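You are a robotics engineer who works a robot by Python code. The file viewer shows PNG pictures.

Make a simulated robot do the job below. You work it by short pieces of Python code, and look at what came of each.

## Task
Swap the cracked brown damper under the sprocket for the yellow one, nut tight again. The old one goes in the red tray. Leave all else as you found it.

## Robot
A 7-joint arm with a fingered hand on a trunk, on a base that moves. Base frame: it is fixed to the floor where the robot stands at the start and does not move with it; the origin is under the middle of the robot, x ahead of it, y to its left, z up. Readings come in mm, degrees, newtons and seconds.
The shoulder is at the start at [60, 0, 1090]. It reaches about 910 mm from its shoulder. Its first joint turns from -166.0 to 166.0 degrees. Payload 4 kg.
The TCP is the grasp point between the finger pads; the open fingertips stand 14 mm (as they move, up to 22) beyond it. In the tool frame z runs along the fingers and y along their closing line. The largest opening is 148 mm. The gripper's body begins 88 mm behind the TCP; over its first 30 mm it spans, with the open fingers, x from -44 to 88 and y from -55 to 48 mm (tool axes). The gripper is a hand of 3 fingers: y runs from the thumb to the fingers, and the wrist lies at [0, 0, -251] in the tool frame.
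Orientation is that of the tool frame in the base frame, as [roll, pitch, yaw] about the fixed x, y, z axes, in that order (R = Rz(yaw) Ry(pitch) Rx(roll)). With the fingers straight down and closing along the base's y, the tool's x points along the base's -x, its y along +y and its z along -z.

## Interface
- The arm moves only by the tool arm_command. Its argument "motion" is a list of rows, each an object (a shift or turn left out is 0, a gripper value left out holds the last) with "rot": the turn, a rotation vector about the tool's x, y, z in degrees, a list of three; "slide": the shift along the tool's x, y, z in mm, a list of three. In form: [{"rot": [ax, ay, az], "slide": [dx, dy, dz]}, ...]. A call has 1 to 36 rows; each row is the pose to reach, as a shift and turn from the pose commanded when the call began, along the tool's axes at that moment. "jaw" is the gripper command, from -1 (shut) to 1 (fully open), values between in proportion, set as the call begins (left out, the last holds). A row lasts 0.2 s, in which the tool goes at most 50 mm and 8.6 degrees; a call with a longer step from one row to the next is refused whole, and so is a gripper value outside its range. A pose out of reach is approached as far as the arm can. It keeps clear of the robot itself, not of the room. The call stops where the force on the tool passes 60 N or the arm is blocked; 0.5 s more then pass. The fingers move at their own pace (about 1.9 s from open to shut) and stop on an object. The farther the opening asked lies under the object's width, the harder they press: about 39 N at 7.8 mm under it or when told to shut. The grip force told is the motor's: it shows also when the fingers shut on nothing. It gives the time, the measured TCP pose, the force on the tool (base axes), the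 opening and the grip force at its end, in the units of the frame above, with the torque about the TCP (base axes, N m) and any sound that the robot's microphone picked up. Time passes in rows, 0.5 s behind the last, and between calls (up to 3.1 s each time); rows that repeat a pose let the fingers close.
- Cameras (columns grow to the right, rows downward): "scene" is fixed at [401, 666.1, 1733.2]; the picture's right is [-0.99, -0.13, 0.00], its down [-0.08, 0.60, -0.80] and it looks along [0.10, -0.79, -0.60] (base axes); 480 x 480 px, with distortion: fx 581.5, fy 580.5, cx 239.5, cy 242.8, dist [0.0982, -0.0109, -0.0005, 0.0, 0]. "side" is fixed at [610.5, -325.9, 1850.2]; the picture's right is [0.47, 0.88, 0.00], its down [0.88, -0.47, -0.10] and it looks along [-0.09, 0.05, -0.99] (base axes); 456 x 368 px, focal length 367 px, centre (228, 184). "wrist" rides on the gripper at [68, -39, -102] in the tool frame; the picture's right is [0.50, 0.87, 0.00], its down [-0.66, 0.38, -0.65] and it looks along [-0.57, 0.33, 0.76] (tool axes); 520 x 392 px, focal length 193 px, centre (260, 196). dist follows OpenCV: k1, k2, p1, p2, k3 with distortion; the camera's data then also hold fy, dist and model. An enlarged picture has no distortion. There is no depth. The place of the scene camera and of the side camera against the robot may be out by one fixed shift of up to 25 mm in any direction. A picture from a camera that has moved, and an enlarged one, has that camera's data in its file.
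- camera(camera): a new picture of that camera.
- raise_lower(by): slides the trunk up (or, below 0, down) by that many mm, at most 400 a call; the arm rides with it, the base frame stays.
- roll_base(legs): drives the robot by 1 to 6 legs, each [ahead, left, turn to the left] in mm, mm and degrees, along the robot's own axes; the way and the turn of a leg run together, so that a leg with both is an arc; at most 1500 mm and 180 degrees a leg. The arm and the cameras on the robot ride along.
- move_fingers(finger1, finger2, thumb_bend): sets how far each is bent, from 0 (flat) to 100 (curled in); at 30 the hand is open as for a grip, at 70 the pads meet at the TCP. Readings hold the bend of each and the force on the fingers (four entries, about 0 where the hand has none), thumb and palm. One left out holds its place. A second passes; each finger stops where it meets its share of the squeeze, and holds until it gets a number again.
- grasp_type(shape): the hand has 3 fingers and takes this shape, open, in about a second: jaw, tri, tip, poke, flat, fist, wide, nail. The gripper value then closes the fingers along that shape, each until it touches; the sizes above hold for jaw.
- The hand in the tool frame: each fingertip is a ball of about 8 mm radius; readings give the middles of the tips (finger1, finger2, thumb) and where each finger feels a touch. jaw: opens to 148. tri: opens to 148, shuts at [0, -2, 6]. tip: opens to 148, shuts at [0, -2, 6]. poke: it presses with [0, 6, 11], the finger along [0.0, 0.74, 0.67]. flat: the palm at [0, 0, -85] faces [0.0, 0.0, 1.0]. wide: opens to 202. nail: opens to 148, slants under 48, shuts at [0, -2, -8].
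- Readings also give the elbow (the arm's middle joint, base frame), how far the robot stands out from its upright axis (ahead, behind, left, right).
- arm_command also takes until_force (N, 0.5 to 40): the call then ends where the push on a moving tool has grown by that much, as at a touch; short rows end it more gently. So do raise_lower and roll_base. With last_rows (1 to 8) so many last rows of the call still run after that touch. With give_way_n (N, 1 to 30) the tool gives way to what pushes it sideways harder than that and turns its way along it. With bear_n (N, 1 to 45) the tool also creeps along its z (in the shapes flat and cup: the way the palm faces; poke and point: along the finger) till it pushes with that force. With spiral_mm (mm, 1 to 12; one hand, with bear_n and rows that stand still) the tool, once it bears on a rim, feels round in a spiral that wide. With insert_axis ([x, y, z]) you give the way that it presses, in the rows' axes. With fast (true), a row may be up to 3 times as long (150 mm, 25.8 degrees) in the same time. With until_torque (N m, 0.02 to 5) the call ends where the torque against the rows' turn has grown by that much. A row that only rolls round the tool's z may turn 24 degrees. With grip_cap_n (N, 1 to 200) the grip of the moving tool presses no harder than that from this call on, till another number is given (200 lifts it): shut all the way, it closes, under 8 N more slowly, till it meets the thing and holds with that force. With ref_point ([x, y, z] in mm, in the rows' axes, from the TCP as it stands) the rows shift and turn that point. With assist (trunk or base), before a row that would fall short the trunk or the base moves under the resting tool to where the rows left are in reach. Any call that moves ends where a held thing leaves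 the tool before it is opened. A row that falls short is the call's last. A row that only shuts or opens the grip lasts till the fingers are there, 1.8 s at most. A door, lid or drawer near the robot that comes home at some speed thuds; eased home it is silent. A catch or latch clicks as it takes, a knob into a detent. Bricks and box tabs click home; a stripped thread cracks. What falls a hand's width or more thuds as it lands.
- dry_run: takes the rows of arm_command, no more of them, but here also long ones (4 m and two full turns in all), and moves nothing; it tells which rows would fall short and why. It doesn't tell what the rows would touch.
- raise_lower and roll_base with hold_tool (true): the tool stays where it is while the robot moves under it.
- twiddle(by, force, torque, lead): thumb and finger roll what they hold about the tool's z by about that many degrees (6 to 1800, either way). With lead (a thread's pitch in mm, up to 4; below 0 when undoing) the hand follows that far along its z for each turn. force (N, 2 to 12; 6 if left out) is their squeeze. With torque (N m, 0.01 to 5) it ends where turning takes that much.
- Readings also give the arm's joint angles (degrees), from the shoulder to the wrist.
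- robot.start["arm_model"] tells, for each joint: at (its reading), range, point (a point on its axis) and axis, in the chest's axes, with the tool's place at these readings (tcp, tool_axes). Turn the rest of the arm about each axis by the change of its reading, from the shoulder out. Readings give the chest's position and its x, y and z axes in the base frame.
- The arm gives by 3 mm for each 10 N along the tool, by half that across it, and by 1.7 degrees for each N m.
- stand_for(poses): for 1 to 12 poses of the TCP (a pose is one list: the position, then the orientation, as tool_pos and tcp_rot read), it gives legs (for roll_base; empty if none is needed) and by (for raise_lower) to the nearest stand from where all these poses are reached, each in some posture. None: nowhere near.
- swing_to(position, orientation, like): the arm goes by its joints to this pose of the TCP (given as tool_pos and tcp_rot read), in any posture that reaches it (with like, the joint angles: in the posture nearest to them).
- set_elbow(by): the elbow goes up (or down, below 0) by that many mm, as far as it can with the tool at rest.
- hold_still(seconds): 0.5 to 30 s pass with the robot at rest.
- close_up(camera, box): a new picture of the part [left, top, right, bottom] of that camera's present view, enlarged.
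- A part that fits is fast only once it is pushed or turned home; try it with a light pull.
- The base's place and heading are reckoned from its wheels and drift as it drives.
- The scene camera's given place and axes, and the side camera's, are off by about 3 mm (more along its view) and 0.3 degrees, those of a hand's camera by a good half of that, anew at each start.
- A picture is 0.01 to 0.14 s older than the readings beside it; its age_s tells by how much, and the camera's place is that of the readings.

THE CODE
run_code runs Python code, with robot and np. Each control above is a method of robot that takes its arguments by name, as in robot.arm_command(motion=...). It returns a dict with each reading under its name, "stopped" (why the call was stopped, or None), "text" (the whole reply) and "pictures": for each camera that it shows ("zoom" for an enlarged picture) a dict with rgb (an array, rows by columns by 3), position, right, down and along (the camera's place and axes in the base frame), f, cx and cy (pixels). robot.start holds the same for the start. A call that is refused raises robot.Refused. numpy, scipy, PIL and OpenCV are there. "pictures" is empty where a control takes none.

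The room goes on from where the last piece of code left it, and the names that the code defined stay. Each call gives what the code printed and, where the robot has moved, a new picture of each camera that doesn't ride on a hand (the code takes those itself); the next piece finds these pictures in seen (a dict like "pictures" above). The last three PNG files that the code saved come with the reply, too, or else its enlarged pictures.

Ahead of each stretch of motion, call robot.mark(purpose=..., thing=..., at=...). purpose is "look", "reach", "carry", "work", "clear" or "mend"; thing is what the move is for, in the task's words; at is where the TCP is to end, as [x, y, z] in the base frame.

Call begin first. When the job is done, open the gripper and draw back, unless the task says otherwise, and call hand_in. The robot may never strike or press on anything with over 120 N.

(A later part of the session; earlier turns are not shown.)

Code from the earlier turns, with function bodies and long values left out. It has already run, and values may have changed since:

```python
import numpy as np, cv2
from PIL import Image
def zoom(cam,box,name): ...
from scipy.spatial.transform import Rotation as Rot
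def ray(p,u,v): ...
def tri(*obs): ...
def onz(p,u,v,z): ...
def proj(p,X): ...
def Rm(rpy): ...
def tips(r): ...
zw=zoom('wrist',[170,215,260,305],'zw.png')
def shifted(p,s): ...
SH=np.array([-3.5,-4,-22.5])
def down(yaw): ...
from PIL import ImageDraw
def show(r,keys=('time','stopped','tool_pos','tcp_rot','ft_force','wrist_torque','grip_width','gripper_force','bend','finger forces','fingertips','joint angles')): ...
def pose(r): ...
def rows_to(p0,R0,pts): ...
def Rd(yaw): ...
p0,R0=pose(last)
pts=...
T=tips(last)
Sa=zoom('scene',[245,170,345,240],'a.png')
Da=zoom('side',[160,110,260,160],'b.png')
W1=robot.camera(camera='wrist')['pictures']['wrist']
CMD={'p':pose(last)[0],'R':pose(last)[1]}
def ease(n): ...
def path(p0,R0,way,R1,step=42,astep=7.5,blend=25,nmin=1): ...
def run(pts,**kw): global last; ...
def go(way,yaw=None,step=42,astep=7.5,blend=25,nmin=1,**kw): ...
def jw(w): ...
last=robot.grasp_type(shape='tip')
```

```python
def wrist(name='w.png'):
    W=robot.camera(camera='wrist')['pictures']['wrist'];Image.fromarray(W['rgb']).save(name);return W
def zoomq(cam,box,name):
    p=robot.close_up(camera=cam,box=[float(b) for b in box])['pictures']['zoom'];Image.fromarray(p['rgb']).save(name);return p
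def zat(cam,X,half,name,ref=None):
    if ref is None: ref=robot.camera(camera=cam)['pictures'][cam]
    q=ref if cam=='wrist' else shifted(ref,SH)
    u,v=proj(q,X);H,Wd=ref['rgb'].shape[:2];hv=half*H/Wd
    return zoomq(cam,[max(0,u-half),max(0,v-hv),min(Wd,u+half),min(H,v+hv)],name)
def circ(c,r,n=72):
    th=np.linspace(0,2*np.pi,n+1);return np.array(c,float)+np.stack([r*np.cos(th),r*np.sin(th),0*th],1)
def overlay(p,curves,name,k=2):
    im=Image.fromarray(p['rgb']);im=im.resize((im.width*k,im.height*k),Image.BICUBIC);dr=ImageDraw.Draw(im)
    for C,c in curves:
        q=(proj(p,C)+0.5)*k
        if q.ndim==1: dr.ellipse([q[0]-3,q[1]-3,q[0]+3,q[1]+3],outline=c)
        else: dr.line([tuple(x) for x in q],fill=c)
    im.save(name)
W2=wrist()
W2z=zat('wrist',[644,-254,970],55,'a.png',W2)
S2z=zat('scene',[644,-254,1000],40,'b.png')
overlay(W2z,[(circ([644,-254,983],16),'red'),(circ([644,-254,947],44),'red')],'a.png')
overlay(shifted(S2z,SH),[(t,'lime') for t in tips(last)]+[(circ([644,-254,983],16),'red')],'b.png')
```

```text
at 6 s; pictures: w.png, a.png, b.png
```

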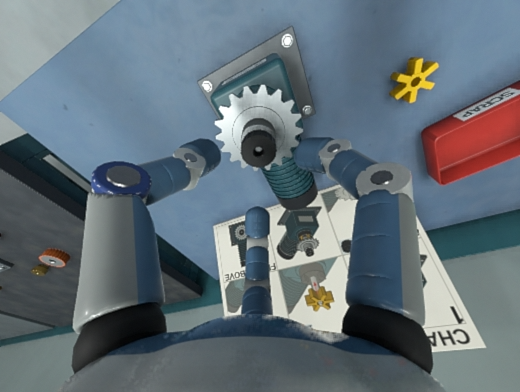

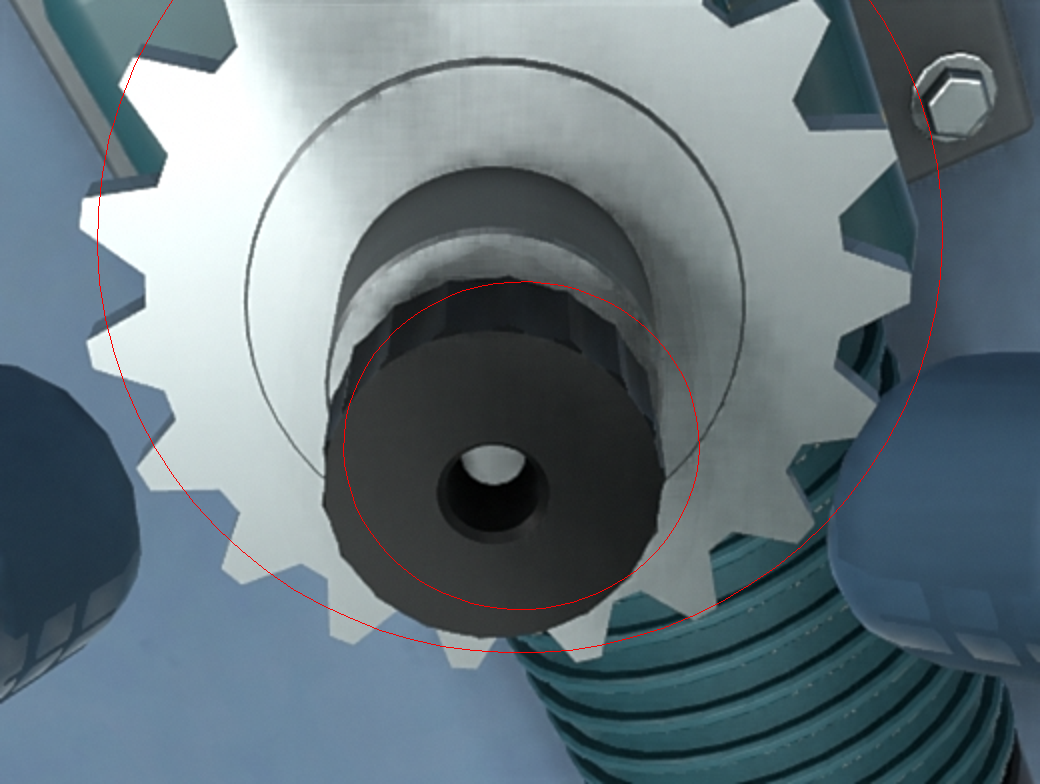

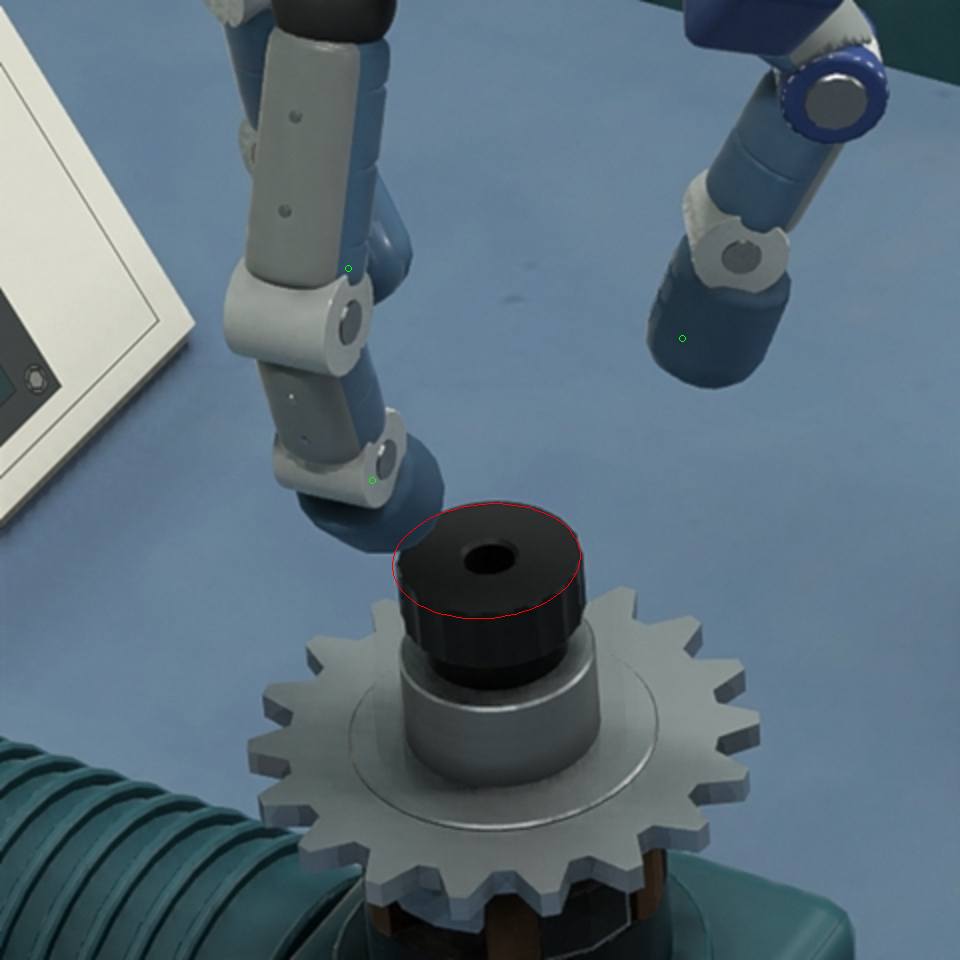

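```python
for z in (977,980,983,986): 
    c=onz(W2z,246.3,245.8,z);l=onz(W2z,161.5,247,z);r=onz(W2z,332,247,z);print(z,c,np.linalg.norm(l-r))
for z in (941,944,947,950):
    pts=np.array([onz(W2z,u/2-.5,v/2-.5,z) for u,v in [(246,300),(745,300),(495,60),(325,477),(667,480),(330,123),(660,123)]])
    A=np.c_[2*pts[:,:2],np.ones(len(pts))];s=np.linalg.lstsq(A,(pts[:,:2]**2).sum(1),rcond=None)[0];print(z,s[:2],np.sqrt(s[2]+s[0]**2+s[1]**2))
print(tri((W2z,246.3,245.8),(W1,202.4,235.6)))
print(tri((W2z,246.3,245.8),(zw,189,350)))
print(tri((W2z,246.3,245.8),(W1,202.4,235.6),(zw,189,350)))
Wf=zoomq('wrist',[130,110,390,306],'a.png')
T=tips(last)
overlay(Wf,[(t,'lime') for t in T]+[(pose(last)[0]+pose(last)[1]@[0,0,6],'red')],'a.png')
Wy=zat('wrist',[777,-74,822],40,'b.png',W2)
```

```text
977 [ 647.19 -260.52  977.  ] 32.48995767210924
980 [ 646.06 -259.43  980.  ] 31.86992031195447
983 [ 644.92 -258.33  983.  ] 31.249882951799776
986 [ 643.79 -257.23  986.  ] 30.629845591645026
941 [ 646.21 -259.55] 27.207073600065733
944 [ 645.3  -258.67] 26.784603513096783
947 [ 644.39 -257.79] 26.362133426150205
950 [ 643.48 -256.91] 25.93966333919568
(array([ 645.23, -258.51,  981.65]), [0.33, 0.33])
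(array([ 644.77, -258.16,  983.36]), [0.04, 0.04])
(array([ 644.65, -258.29,  982.8 ]), [0.33, 0.81, 0.57])
at 6 s; pictures: a.png, b.png
```

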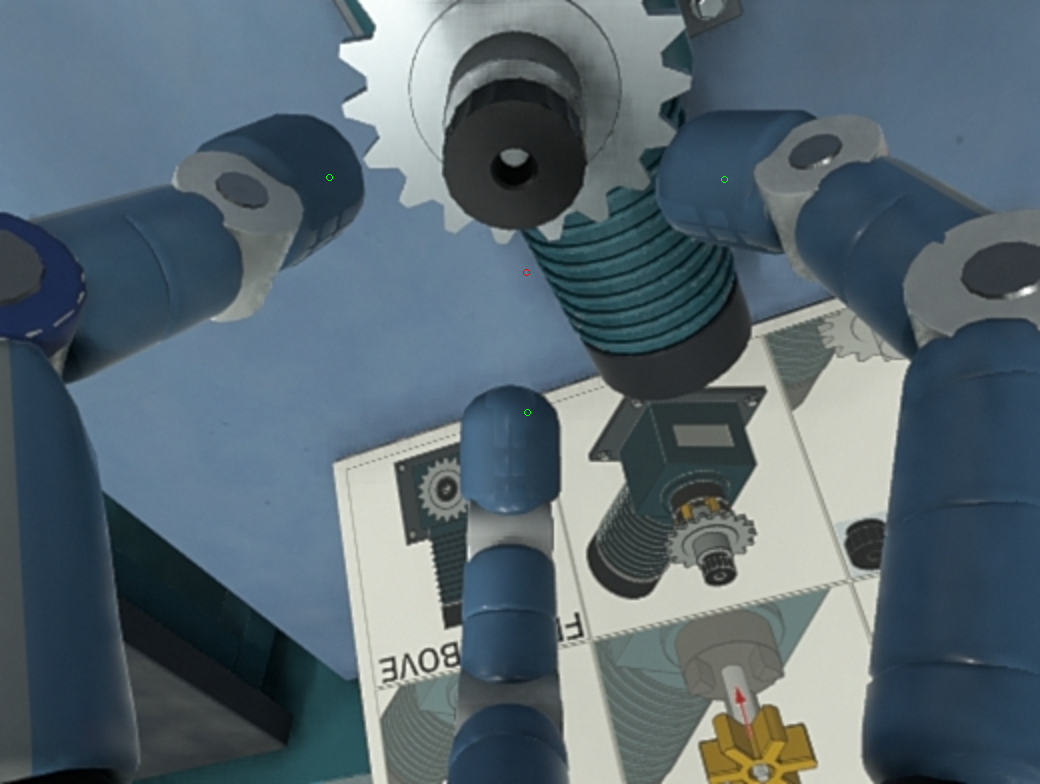

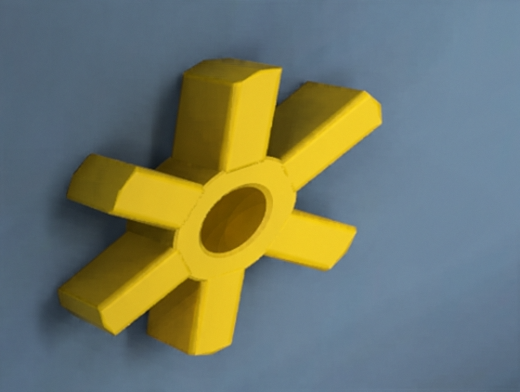

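```python
AX=np.array([646.4,-256.2])
# the measured pose lies a little off the commanded one; keep track of that
print('cmd',CMD['p'],'meas',pose(last)[0])
off=pose(last)[0]-CMD['p']
robot.mark(purpose='reach',thing='nut on the sprocket',at=[646.4,-256.2,983])
go([np.r_[AX,983]-off],step=16,jaw=jw(46))
def hold(n=1,**kw): return run([(CMD['p'],CMD['R'])]*n,**kw)
W3=wrist()
S3z=zat('scene',[644,-254,985],30,'b.png')
```

```text
cmd [ 644. -254. 1030.] meas [ 644.8 -255.  1030.7]
time: 7.7 | stopped: None | tool_pos: [645.7, -255.4, 983.9] | tcp_rot: [-180.0, -0.1, 107.1] | ft_force: [-0.3, -0.5, -0.2] | wrist_torque: [-0.01, 0.02, 0.02] | grip_width: 45.6 | gripper_force: 0.0 | bend: [58.0, 58.0, 58.0] | finger forces: [0.1, 0.1, 0.0, 0.0, 0.0, 0.1] | fingertips: [[26.9, 15.7, 6.0], [-26.6, 16.5, 5.8], [0.1, -30.8, 6.4]] | joint angles: [-96.3, -35.9, -125.9, 97.2, -32.0, 63.9, -37.5]
at 8 s; pictures: scene, side, w.png, b.png
```

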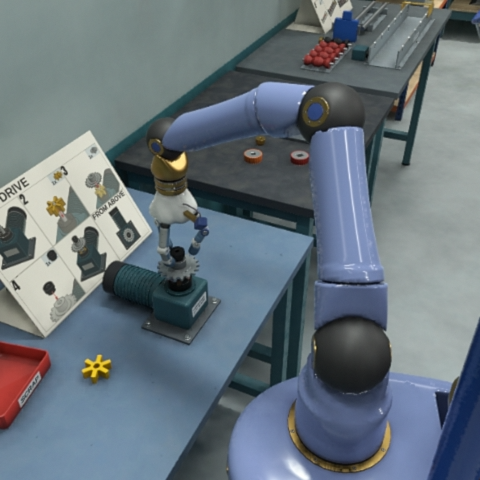

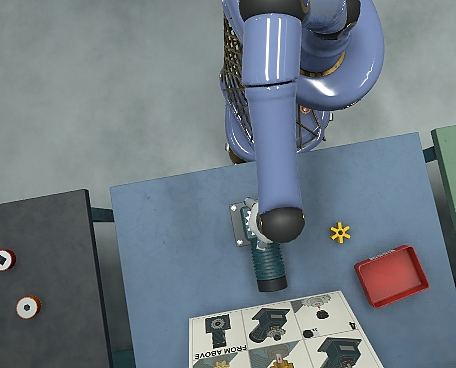

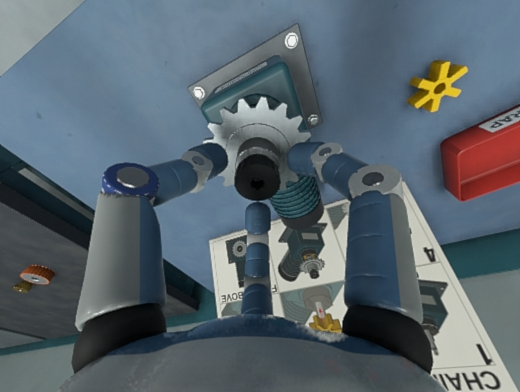

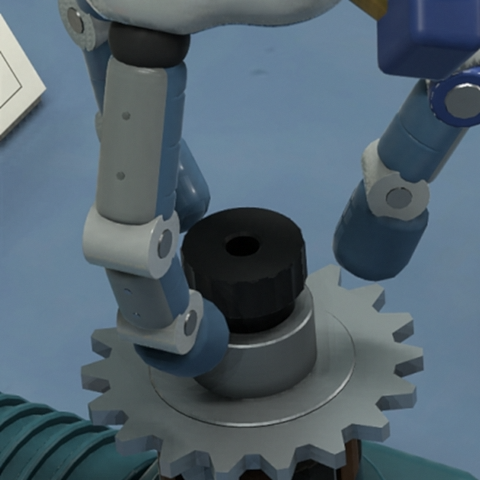

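```python
robot.mark(purpose='work',thing='nut: grip and undo',at=[646.4,-256.2,983])
run([(CMD['p']+[0.5,-0.6,-0.7],CMD['R'])]*3,jaw=-1)
print(last['text'])
def centre(r):
    F=np.array(r['fingertips']);A=np.c_[2*F[:,:2],np.ones(3)];s=np.linalg.solve(A,(F[:,:2]**2).sum(1))
    c=np.r_[s[:2],F[:,2].mean()];p,R=pose(r);return c,np.sqrt(s[2]+s[0]**2+s[1]**2),p+R@c
print(centre(last))
W4=wrist();W4z=zoomq('wrist',[200,125,320,215],'a.png')
S4z=zat('scene',[644,-254,985],30,'b.png')
```

```text
time: 8.7 | stopped: None | tool_pos: [646.9, -255.7, 982.4] | tcp_rot: [-180.0, -0.1, 107.1] | ft_force: [0.2, 0.2, 0.9] | wrist_torque: [-0.01, 0.01, 0.0] | grip_width: 27.5 | gripper_force: 19.3 | bend: [62.0, 62.0, 62.0] | finger forces: [1.4, 1.0, 0.1, 0.0, 0.5, 0.1] | fingertips: [[19.0, 10.3, 5.3], [-19.0, 10.8, 5.9], [-0.4, -23.5, 5.6]] | joint angles: [-96.5, -36.2, -126.0, 96.9, -32.1, 63.9, -37.5]
time: 8.7
tool_pos: [646.9, -255.7, 982.4]
tcp_rot: [-180.0, -0.1, 107.1]
ft_force: [0.2, 0.2, 0.9]
mean force: [-0.52, 0.0, 0.22]
wrist_torque: [-0.01, 0.01, 0.0]
grip_width: 27.5
gripper_force: 19.3
shape: tip
bend: [62.0, 62.0, 62.0]
finger forces: [1.4, 1.0, 0.1, 0.0, 0.5, 0.1]
fingertips: [[19.0, 10.3, 5.3], [-19.0, 10.8, 5.9], [-0.4, -23.5, 5.6]]
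touch: [[14.0, 7.4, 6.2], [-13.7, 7.2, 6.8], [0.1, -17.2, 5.8]]
joint angles: [-96.5, -36.2, -126.0, 96.9, -32.1, 63.9, -37.5]
elbow: [367.2, -131.8, 1349.3]
joints allow a turn about the tool's z of: [220.0, -160.0]
trunk travel left (down, up): [-525.0, 65.0]
robot x, y, heading: [255.2, 77.5, -0.5]
stands out: [445.0, 343.0, 314.0, 384.0]
chest position: [258.1, 79.6, 1089.5]
chest axes: [[1.0, -0.0071, 0.0], [0.0071, 1.0, 0.0], [0.0, 0.0, 1.0]]
(array([-0.15, -1.17,  5.6 ]), np.float64(22.32776069087396), array([ 645.82, -256.18,  976.8 ]))
at 9 s; pictures: scene, side, w.png, a.png, b.png
```

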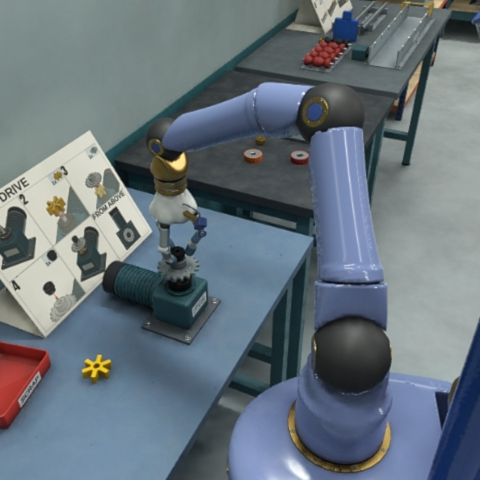

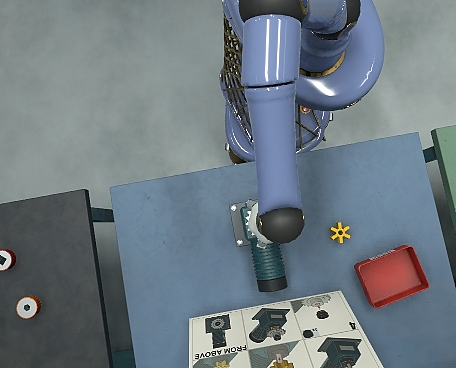

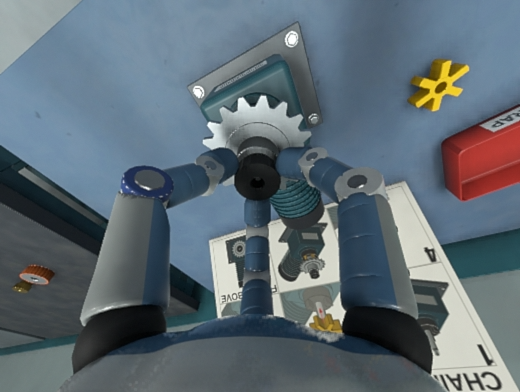

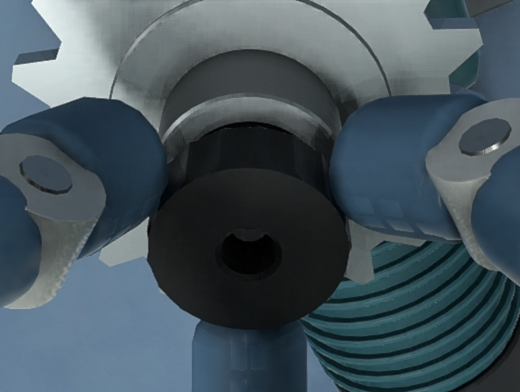

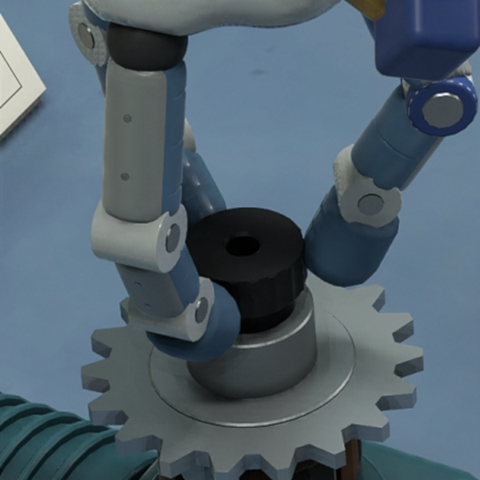

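```python
def turn(deg,n,dz=0.0,**kw):
    p,R=CMD['p'],CMD['R']
    return run([(p+[0,0,dz*(i+1)/n],Rot.from_euler('z',deg*(i+1)/n,degrees=True).as_matrix()@R) for i in range(n)],**kw)
turn(10,4,until_torque=2.0)
print(last['text']);print(centre(last))
W5z=zoomq('wrist',[200,125,320,215],'a.png')
S5z=zat('scene',[644,-254,965],30,'b.png')
```

```text
time: 10.0 | stopped: None | tool_pos: [645.7, -256.6, 981.7] | tcp_rot: [180.0, -0.2, 116.9] | ft_force: [-1.1, 0.4, 0.0] | wrist_torque: [0.0, 0.03, 0.01] | grip_width: 28.3 | gripper_force: 27.2 | bend: [64.0, 64.0, 62.0] | finger forces: [29.4, 28.4, 0.1, 0.1, 29.8, 0.0] | fingertips: [[18.1, 11.6, 5.3], [-16.8, 10.2, 4.9], [0.5, -19.4, 5.3]] | joint angles: [-94.9, -37.5, -123.5, 97.1, -34.1, 64.5, -45.9]
time: 10.0
tool_pos: [645.7, -256.6, 981.7]
tcp_rot: [180.0, -0.2, 116.9]
ft_force: [-1.1, 0.4, 0.0]
wrist_torque: [0.0, 0.03, 0.01]
grip_width: 28.3
gripper_force: 27.2
shape: tip
bend: [64.0, 64.0, 62.0]
finger forces: [29.4, 28.4, 0.1, 0.1, 29.8, 0.0]
fingertips: [[18.1, 11.6, 5.3], [-16.8, 10.2, 4.9], [0.5, -19.4, 5.3]]
touch: [[14.3, 8.3, 4.8], [-14.6, 7.7, 4.8], [-0.1, -16.2, 6.2]]
joint angles: [-94.9, -37.5, -123.5, 97.1, -34.1, 64.5, -45.9]
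elbow: [364.9, -140.5, 1345.1]
joints allow a turn about the tool's z of: [230.0, -150.0]
trunk travel left (down, up): [-525.0, 65.0]
robot x, y, heading: [255.2, 77.5, -0.5]
stands out: [449.0, 343.0, 314.0, 383.0]
chest position: [258.0, 79.5, 1089.5]
chest axes: [[1.0, -0.0071, 0.0001], [0.0071, 1.0, 0.0], [-0.0001, 0.0, 1.0]]
(array([1.06, 0.78, 5.17]), np.float64(20.188154814454702), array([ 645.91, -255.29,  976.54]))
at 10 s; pictures: scene, side, a.png, b.png
```

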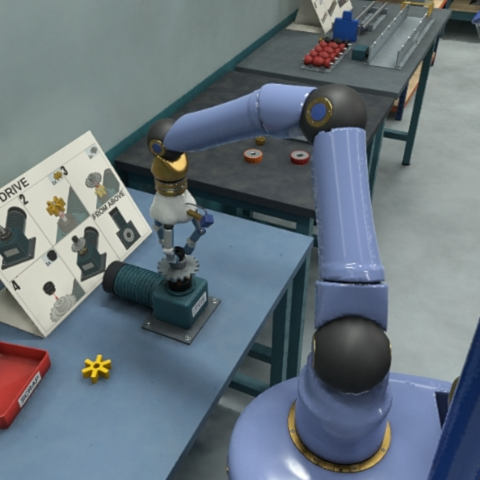

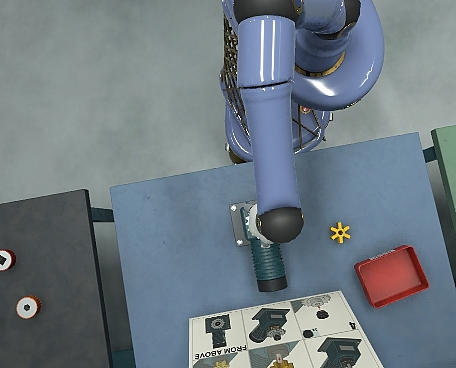

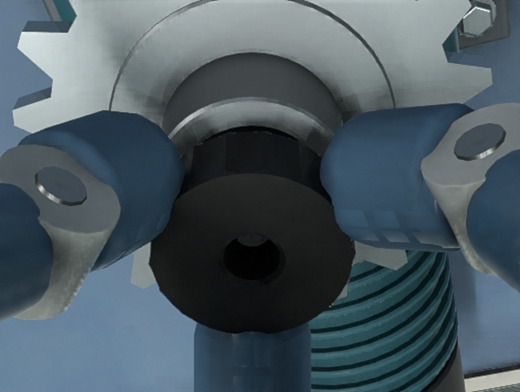

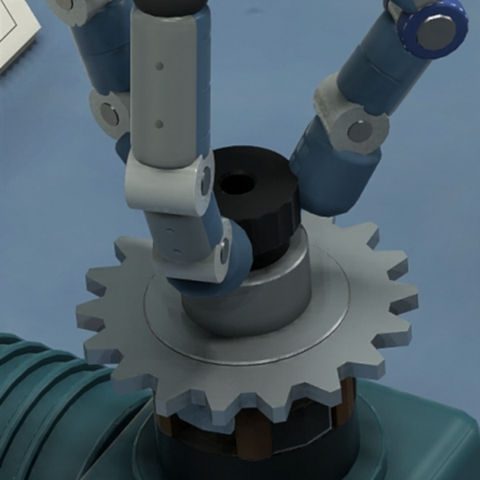

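```python
Sn0=zoomq('scene',[155,238,205,288],'n0.png')
last=robot.twiddle(by=-720,lead=-1.25);print(last['text'])
CMD['p'],CMD['R']=pose(last)
Sn1=zoomq('scene',[155,238,205,288],'n1.png')
W6z=zoomq('wrist',[200,125,320,215],'a.png')
```

```text
time: 70.7
tool_pos: [645.0, -255.9, 984.7]
tcp_rot: [179.9, 0.5, 117.0]
ft_force: [0.0, -1.3, -0.3]
mean force: [0.12, 0.03, -0.02]
wrist_torque: [0.02, 0.01, 0.02]
grip_width: 37.1
gripper_force: 0.0
shape: tip
bend: [60.0, 60.0, 60.0]
finger forces: [0.0, 0.0, 0.0, 0.1, 0.0, 0.0]
fingertips: [[23.7, 13.7, 5.8], [-23.4, 13.0, 5.9], [0.3, -27.2, 5.7]]
joint angles: [-87.1, -47.0, -107.4, 97.9, -47.6, 71.6, -36.3]
elbow: [339.3, -175.0, 1308.4]
trunk travel left (down, up): [-525.0, 65.0]
robot x, y, heading: [255.2, 77.5, -0.5]
stands out: [451.0, 343.0, 314.0, 381.0]
chest position: [258.1, 79.5, 1089.5]
chest axes: [[1.0, -0.0071, 0.0], [0.0071, 1.0, 0.0001], [0.0, -0.0001, 1.0]]
fingers rolled: -720.0
strokes: 6
at 71 s; pictures: scene, side, n0.png, n1.png, a.png
```

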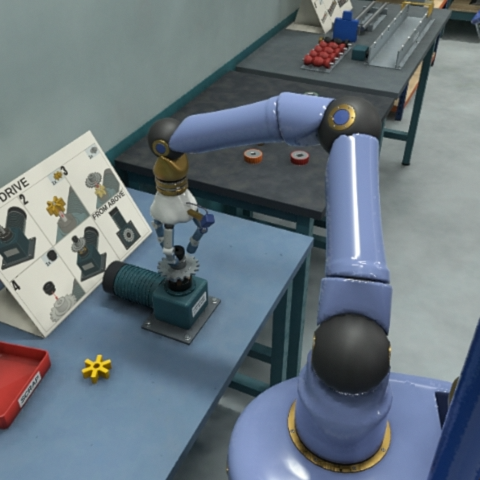

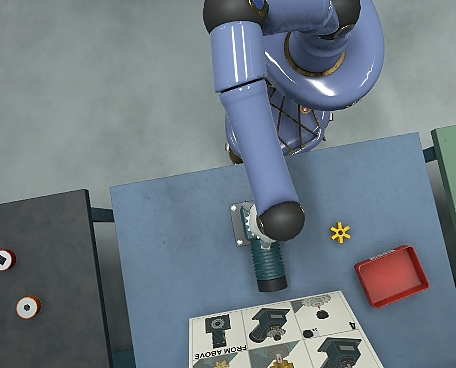

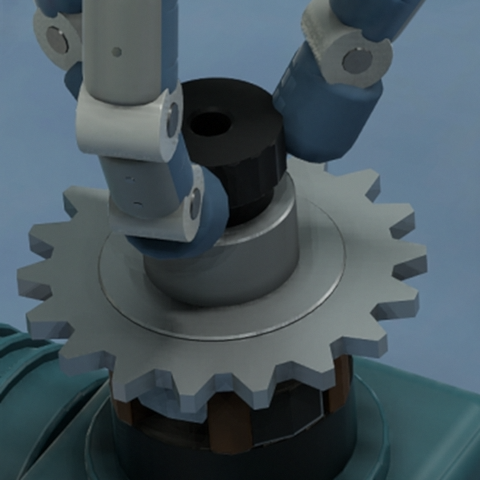

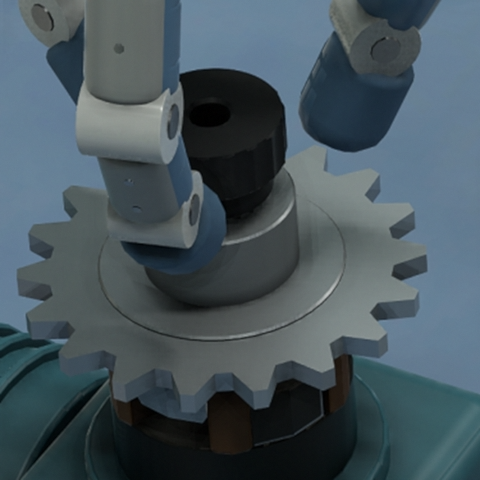

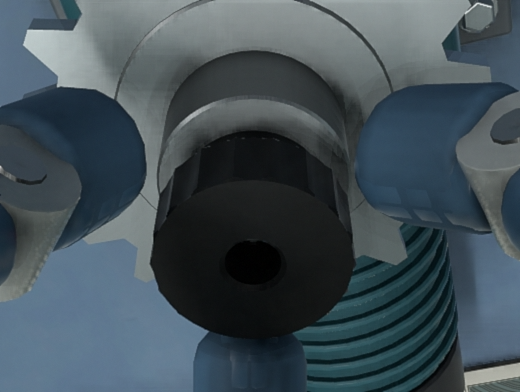

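```python
import time;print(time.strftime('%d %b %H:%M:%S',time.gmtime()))
last=robot.twiddle(by=-1800,lead=-1.25);print(last['text'])
CMD['p'],CMD['R']=pose(last)
Sn2=zoomq('scene',[155,238,205,288],'n1.png')
W6z=zoomq('wrist',[200,125,320,215],'a.png')
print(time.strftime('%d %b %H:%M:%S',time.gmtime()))
```

```text
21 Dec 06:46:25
time: 131.7
tool_pos: [645.4, -257.5, 991.2]
tcp_rot: [-180.0, 0.5, -112.8]
ft_force: [0.5, 0.4, 0.6]
wrist_torque: [0.04, -0.01, 0.03]
grip_width: 27.0
gripper_force: 8.6
shape: tip
bend: [63.0, 63.0, 63.0]
finger forces: [8.1, 8.1, 0.0, 0.0, 8.8, 0.0]
fingertips: [[17.9, 11.1, 6.2], [-18.7, 10.9, 4.8], [0.1, -19.5, 6.0]]
touch: [[14.2, 8.1, 6.2], [-14.6, 8.4, 5.5], [-0.2, -15.5, 6.1]]
joint angles: [-84.2, -65.0, -88.3, 96.3, -64.5, 88.6, -156.9]
elbow: [319.6, -227.7, 1231.5]
trunk travel left (down, up): [-525.0, 65.0]
robot x, y, heading: [255.2, 77.5, -0.5]
stands out: [453.0, 343.0, 314.0, 442.0]
chest position: [258.2, 79.5, 1089.5]
chest axes: [[1.0, -0.0071, -0.0001], [0.0071, 1.0, 0.0001], [0.0001, -0.0001, 1.0]]
fingers rolled: -850.0
strokes: 6
stopped: it has come off its thread and is still held
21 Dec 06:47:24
at 132 s; pictures: scene, side, n1.png, a.png
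```

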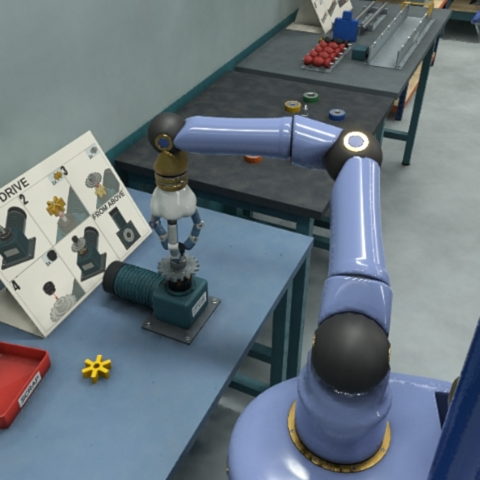

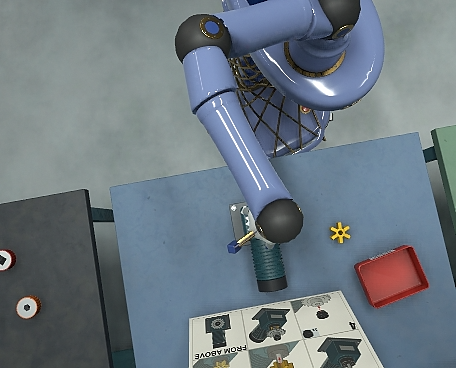

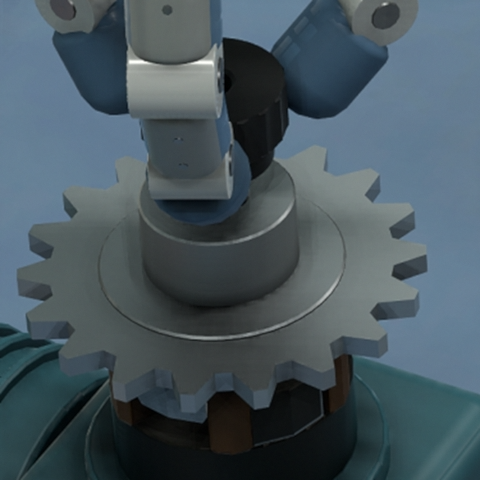

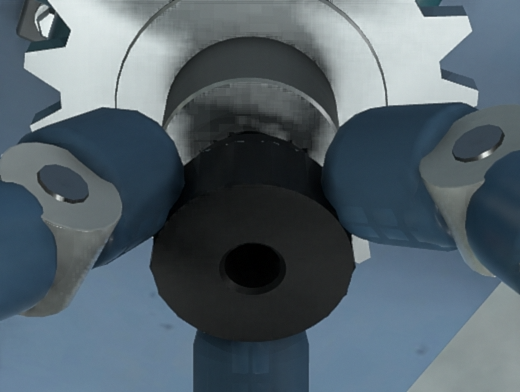

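```python
def path(p0,R0,way,R1,step=42,astep=7.5,blend=25,nmin=1,r0=0,r1=0):
    """smooth path through way points; the turn runs from r0 mm after the start to r1 mm before the end"""
    P=[np.array(p0,float)]+[np.array(w,float) for w in way]
    dense=[P[0]]
    for i in range(1,len(P)-1):
        a,b,c=P[i-1],P[i],P[i+1]
        bl=blend[i-1] if hasattr(blend,'__len__') else blend
        r=min(bl,np.linalg.norm(b-a)*(0.5 if i>1 else 0.9),np.linalg.norm(c-b)*(0.5 if i<len(P)-2 else 0.9))
        s=b+(a-b)/np.linalg.norm(a-b)*r;e=b+(c-b)/np.linalg.norm(c-b)*r
        for t in np.linspace(0,1,16): dense.append((1-t)**2*s+2*t*(1-t)*b+t*t*e)
    dense.append(P[-1]);dense=np.array(dense)
    L=np.r_[0,np.cumsum(np.linalg.norm(np.diff(dense,axis=0),axis=1))]
    rv=Rot.from_matrix(R0.T@R1).as_rotvec();ang=np.degrees(np.linalg.norm(rv))
    n=nmin
    while True:
        t=np.linspace(0,1,n+1)[1:]
        s=ease(n);q=np.clip((s*L[-1]-r0)/max(L[-1]-r0-r1,1e-6),0,1) if L[-1]>1e-6 else s
        if np.diff(np.r_[0,s]).max()*L[-1]<=step and np.diff(np.r_[0,q]).max()*ang<=astep: break
        n+=1
    return [(np.array([np.interp(x*L[-1],L,dense[:,k]) for k in range(3)]),R0@Rot.from_rotvec(rv*y).as_matrix()) for x,y in zip(s,q)]
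def go(way,yaw=None,step=42,astep=8,blend=25,nmin=1,r0=0,r1=0,**kw):
    R1=CMD['R'] if yaw is None else Rd(yaw)
    return run(path(CMD['p'],CMD['R'],way,R1,step,astep,blend,nmin,r0,r1),**kw)
print('yellow',tri((Wy,233,219),(zw,373,262)),tri((Wy,233,219),(W1,254.3,234)))
NP=np.array([690,-125.])
p=CMD['p']
way=[[p[0],p[1],1040],[NP[0],NP[1],1020],[NP[0],NP[1],834]]
pts=path(p,CMD['R'],way,Rd(165),42,8,[28,50],1,20,10)
print(len(pts));print(np.array([q[0] for q in pts]))
print(robot.dry_run(motion=rows_to(p,CMD['R'],pts))['text'])
```

```text
yellow (array([777.3 , -78.87, 822.44]), [0.75, 0.75]) (array([782.85, -77.06, 813.93]), [0.81, 0.81])
16
[[ 645.4  -257.5   999.56]
 [ 645.41 -257.46 1013.28]
 [ 647.11 -252.41 1030.39]
 [ 653.62 -233.07 1036.25]
 [ 661.58 -209.44 1032.75]
 [ 670.25 -183.67 1028.86]
 [ 679.3  -156.78 1023.17]
 [ 686.86 -134.34 1005.97]
 [ 689.87 -125.38  978.13]
 [ 690.   -125.    949.15]
 [ 690.   -125.    921.68]
 [ 690.   -125.    896.5 ]
 [ 690.   -125.    874.38]
 [ 690.   -125.    856.08]
 [ 690.   -125.    842.36]
 [ 690.   -125.    834.  ]]
every row is in reach
fingertips at the last pose, as now bent (base frame): [[676.0, -109.0, 829.0], [712.0, -118.0, 830.0], [685.0, -143.0, 829.0]]
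at 132 s; pictures: scene, side
```

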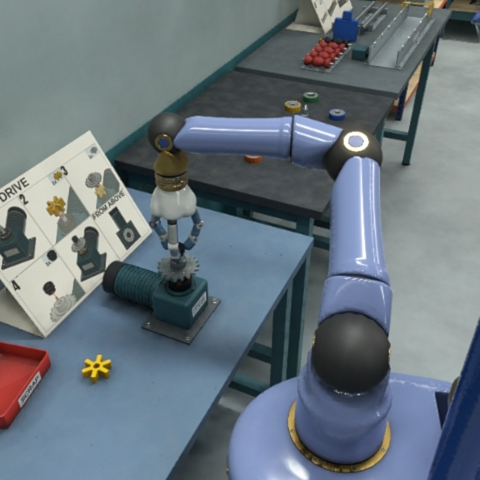

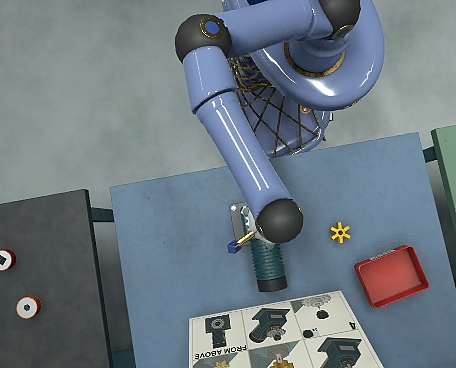

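```python
robot.mark(purpose='carry',thing='nut to the table',at=[690,-125,824])
go(way,yaw=160,blend=[28,50],r0=20,r1=40)
go([[NP[0],NP[1],816]],step=3,until_force=3)
print(last['text'])
W7=wrist()
S7=zat('scene',[690,-125,820],30,'b.png')
```

```text
time: 136.0 | stopped: None | tool_pos: [691.8, -124.9, 834.9] | tcp_rot: [-179.7, -0.1, 160.2] | ft_force: [1.2, 0.1, -0.2] | wrist_torque: [0.02, -0.01, 0.03] | grip_width: 23.5 | gripper_force: 38.9 | bend: [65.0, 75.0, 65.0] | finger forces: [45.4, 42.4, 0.1, 0.0, 47.8, 0.1] | fingertips: [[27.9, -10.9, 1.6], [7.8, 19.6, -6.9], [0.0, -11.1, 2.4]] | joint angles: [-105.7, -57.0, -117.9, 112.8, -64.9, 55.2, -48.5]
time: 137.2 | stopped: stopped in row 4: the held thing left the tool; the commanded pose is now the measured one | tool_pos: [691.0, -124.6, 830.9] | tcp_rot: [-179.7, -0.1, 160.2] | ft_force: [-0.7, 0.0, 0.5] | wrist_torque: [0.0, -0.01, 0.0] | grip_width: 0.0 | gripper_force: 0.0 | bend: [68.0, 67.0, 81.0] | finger forces: [0.0, 0.0, 0.0, 0.0, 0.0, 0.0] | fingertips: [[11.4, -0.1, 7.4], [-9.7, 7.3, 6.7], [0.0, -0.7, 4.5]] | joint angles: [-105.9, -57.4, -118.4, 112.8, -65.4, 54.9, -48.3]
time: 137.2
tool_pos: [691.0, -124.6, 830.9]
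tcp_rot: [-179.7, -0.1, 160.2]
ft_force: [-0.7, 0.0, 0.5]
wrist_torque: [0.0, -0.01, 0.0]
grip_width: 0.0
gripper_force: 0.0
shape: tip
bend: [68.0, 67.0, 81.0]
finger forces: [0.0, 0.0, 0.0, 0.0, 0.0, 0.0]
fingertips: [[11.4, -0.1, 7.4], [-9.7, 7.3, 6.7], [0.0, -0.7, 4.5]]
joint angles: [-105.9, -57.4, -118.4, 112.8, -65.4, 54.9, -48.3]
elbow: [426.8, -191.6, 1254.2]
joints allow a turn about the tool's z of: [240.0, -130.0]
trunk travel left (down, up): [-525.0, 65.0]
robot x, y, heading: [255.2, 77.5, -0.5]
stands out: [491.0, 343.0, 314.0, 351.0]
chest position: [258.2, 79.5, 1089.5]
chest axes: [[1.0, -0.0071, -0.0001], [0.0071, 1.0, 0.0001], [0.0001, -0.0001, 1.0]]
stopped in row 4: the held thing left the tool; the commanded pose is now the measured one
at 137 s; pictures: scene, side, w.png, b.png
```

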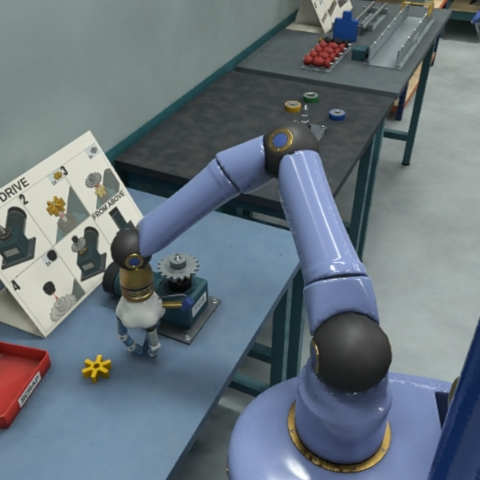

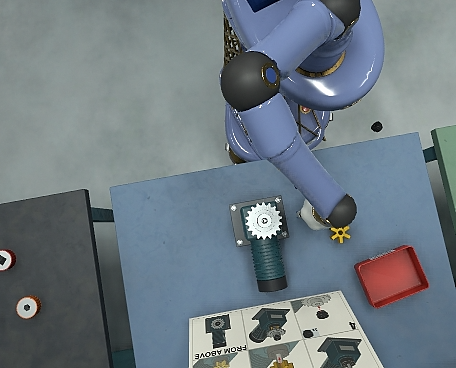

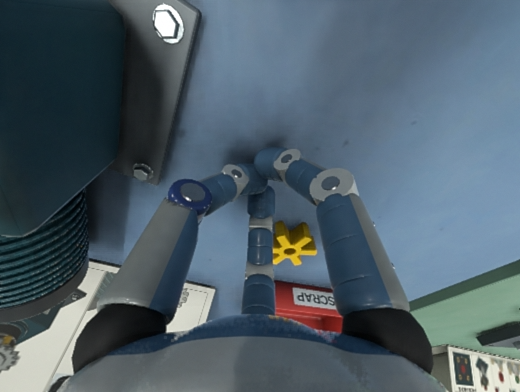

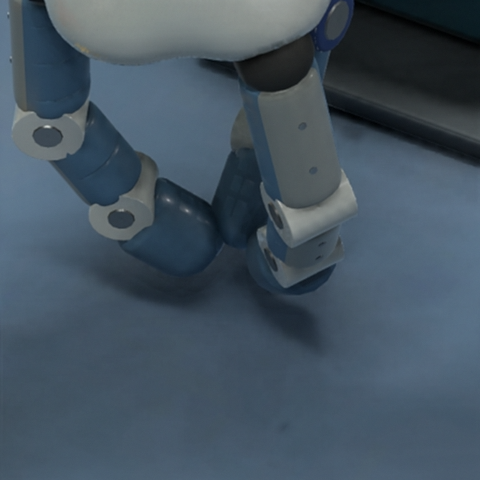

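```python
D1=robot.camera(camera='side');print(D1['text']);D1=D1['pictures']['side']
Image.fromarray(D1['rgb']).resize((912,736),Image.BICUBIC).save('a.png')
Dz=zoomq('side',[340,90,420,160],'b.png')
print(onz(shifted(D1,SH),377,127,10),onz(shifted(D1,SH),377,127,800))
S1=robot.camera(camera='scene')['pictures']['scene']
Image.fromarray(S1['rgb']).resize((960,960),Image.BICUBIC).save('c.png')
```

```text
taken
[538.91 558.99  10.  ] [568.5  172.66 800.  ]
at 141 s; pictures: a.png, b.png, c.png
```

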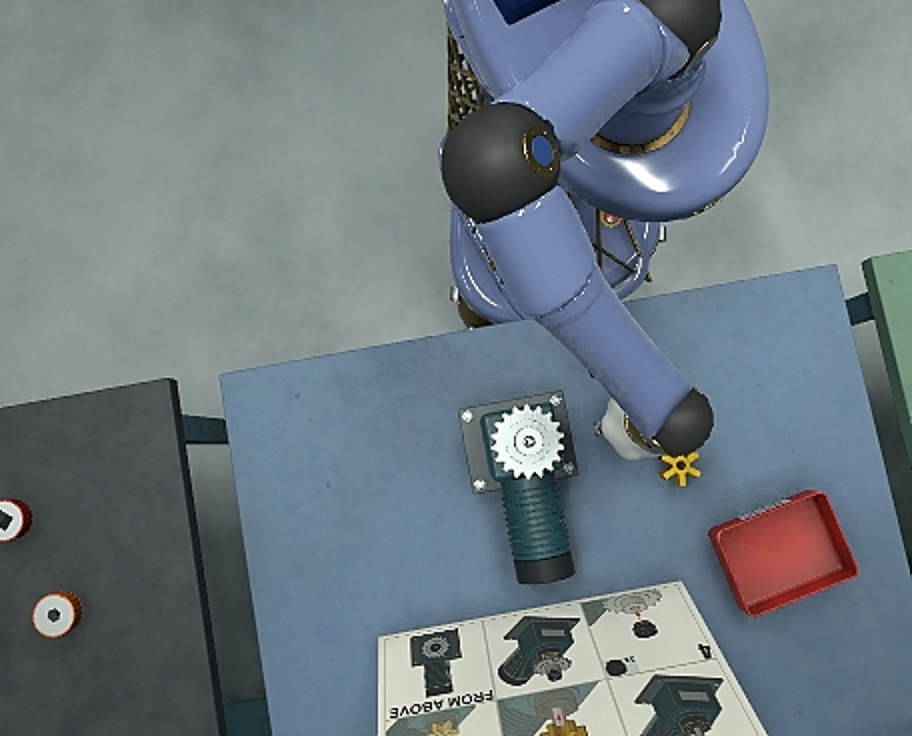

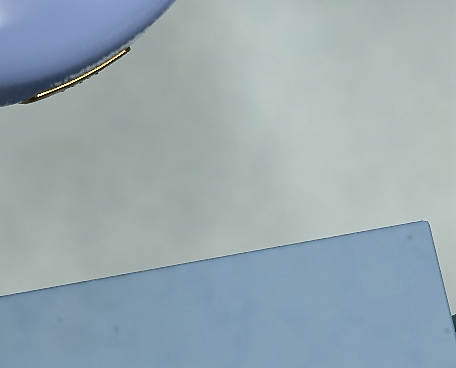

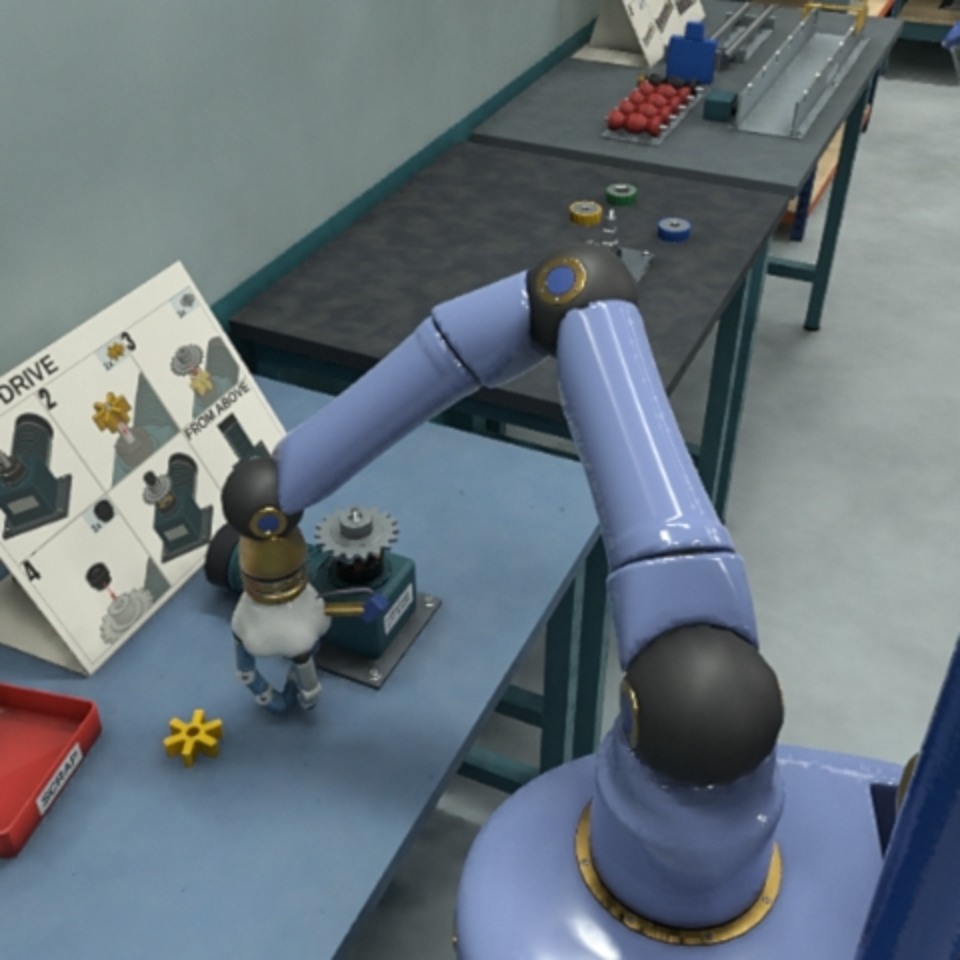

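```python
print({k:v.get('age_s') for k,v in seen.items()})
Image.fromarray(seen['side']['rgb'][100:160,345:415]).resize((700,600),Image.BICUBIC).save('a.png')
Ds=shifted(D1,SH)
for u,v in [(456,0),(456,120),(385,0),(385,60),(340,130),(420,130)]: print(u,v,onz(Ds,u,v,10))
Dz=zoomq('side',[300,0,456,150],'b.png')
Dz2=zoomq('side',[200,80,350,180],'c.png')
```

```text
{'scene': 0.097, 'side': 0.101}
456 0 [ 145.22 1268.88   10.  ]
456 120 [695.14 930.8   10.  ]
385 0 [-29.28 939.91  10.  ]
385 60 [253.5  773.66  10.  ]
340 130 [464.71 386.07  10.  ]
420 130 [654.06 743.03  10.  ]
at 144 s; pictures: a.png, b.png, c.png
```

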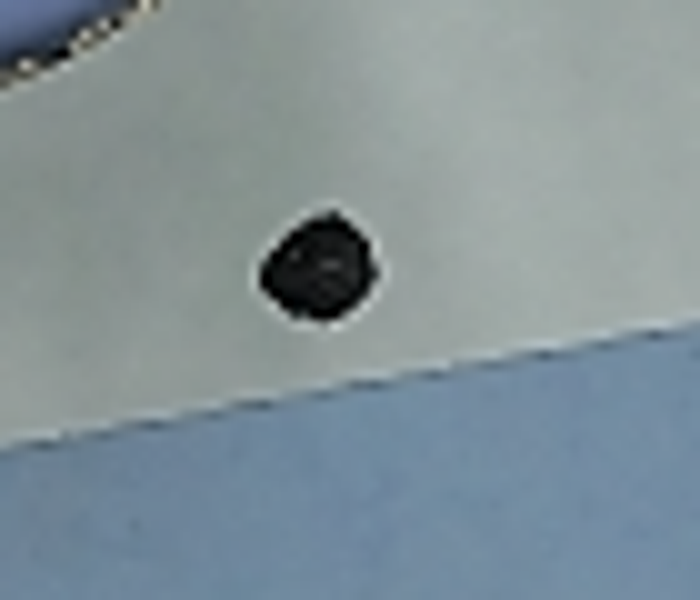

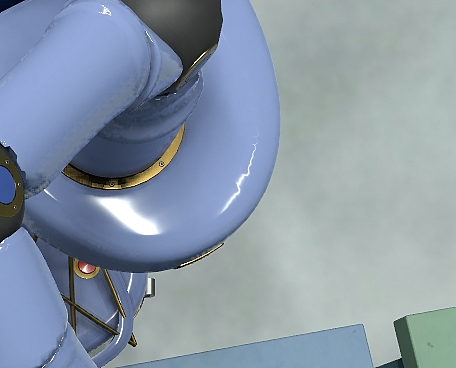

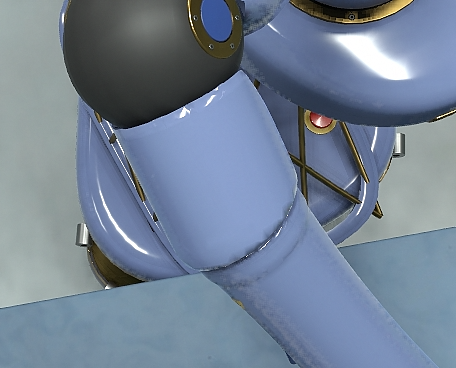

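```python
Sz=zoomq('scene',[150,330,310,480],'a.png')
Sz2=zoomq('scene',[155,240,205,290],'b.png')
Dst=zoomq('side',[240,198,290,242],'c.png')
print(robot.camera(camera='side')['text'])
```

```text
taken
at 148 s; pictures: a.png, b.png, c.png
```

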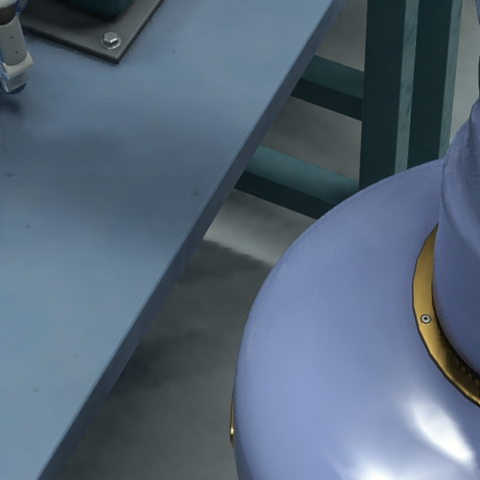

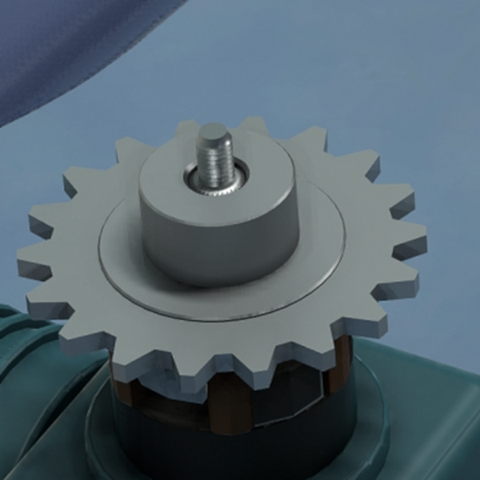

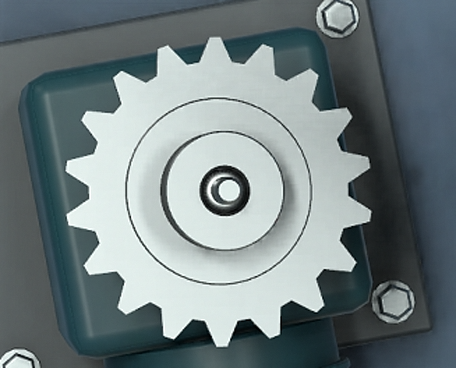

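```python
AX=np.array([645.9,-256.1])
robot.mark(purpose='reach',thing='sprocket',at=[AX[0],AX[1],963.5])
p=CMD['p']
go([[p[0],p[1],1020],[AX[0],AX[1],1020],[AX[0],AX[1],964]],yaw=107,blend=[60,28],r1=25,jaw=jw(50),grip_cap_n=10)
W8z=zoomq('wrist',[200,115,320,205],'a.png')
S8z=zoomq('scene',[155,240,205,290],'b.png')
```

```text
time: 150.9 | stopped: None | tool_pos: [644.3, -255.5, 964.3] | tcp_rot: [179.8, 0.0, 107.2] | ft_force: [0.0, 0.1, -0.1] | wrist_torque: [0.02, -0.01, 0.0] | grip_width: 50.6 | gripper_force: 0.1 | bend: [57.0, 57.0, 56.0] | finger forces: [0.0, 0.0, 0.0, 0.0, 0.0, 0.0] | fingertips: [[29.0, 15.8, 5.8], [-27.5, 16.9, 6.4], [0.3, -32.2, 6.5]] | joint angles: [-90.0, -44.9, -114.3, 98.7, -44.3, 66.6, -29.0]
at 151 s; pictures: scene, side, a.png, b.png
```

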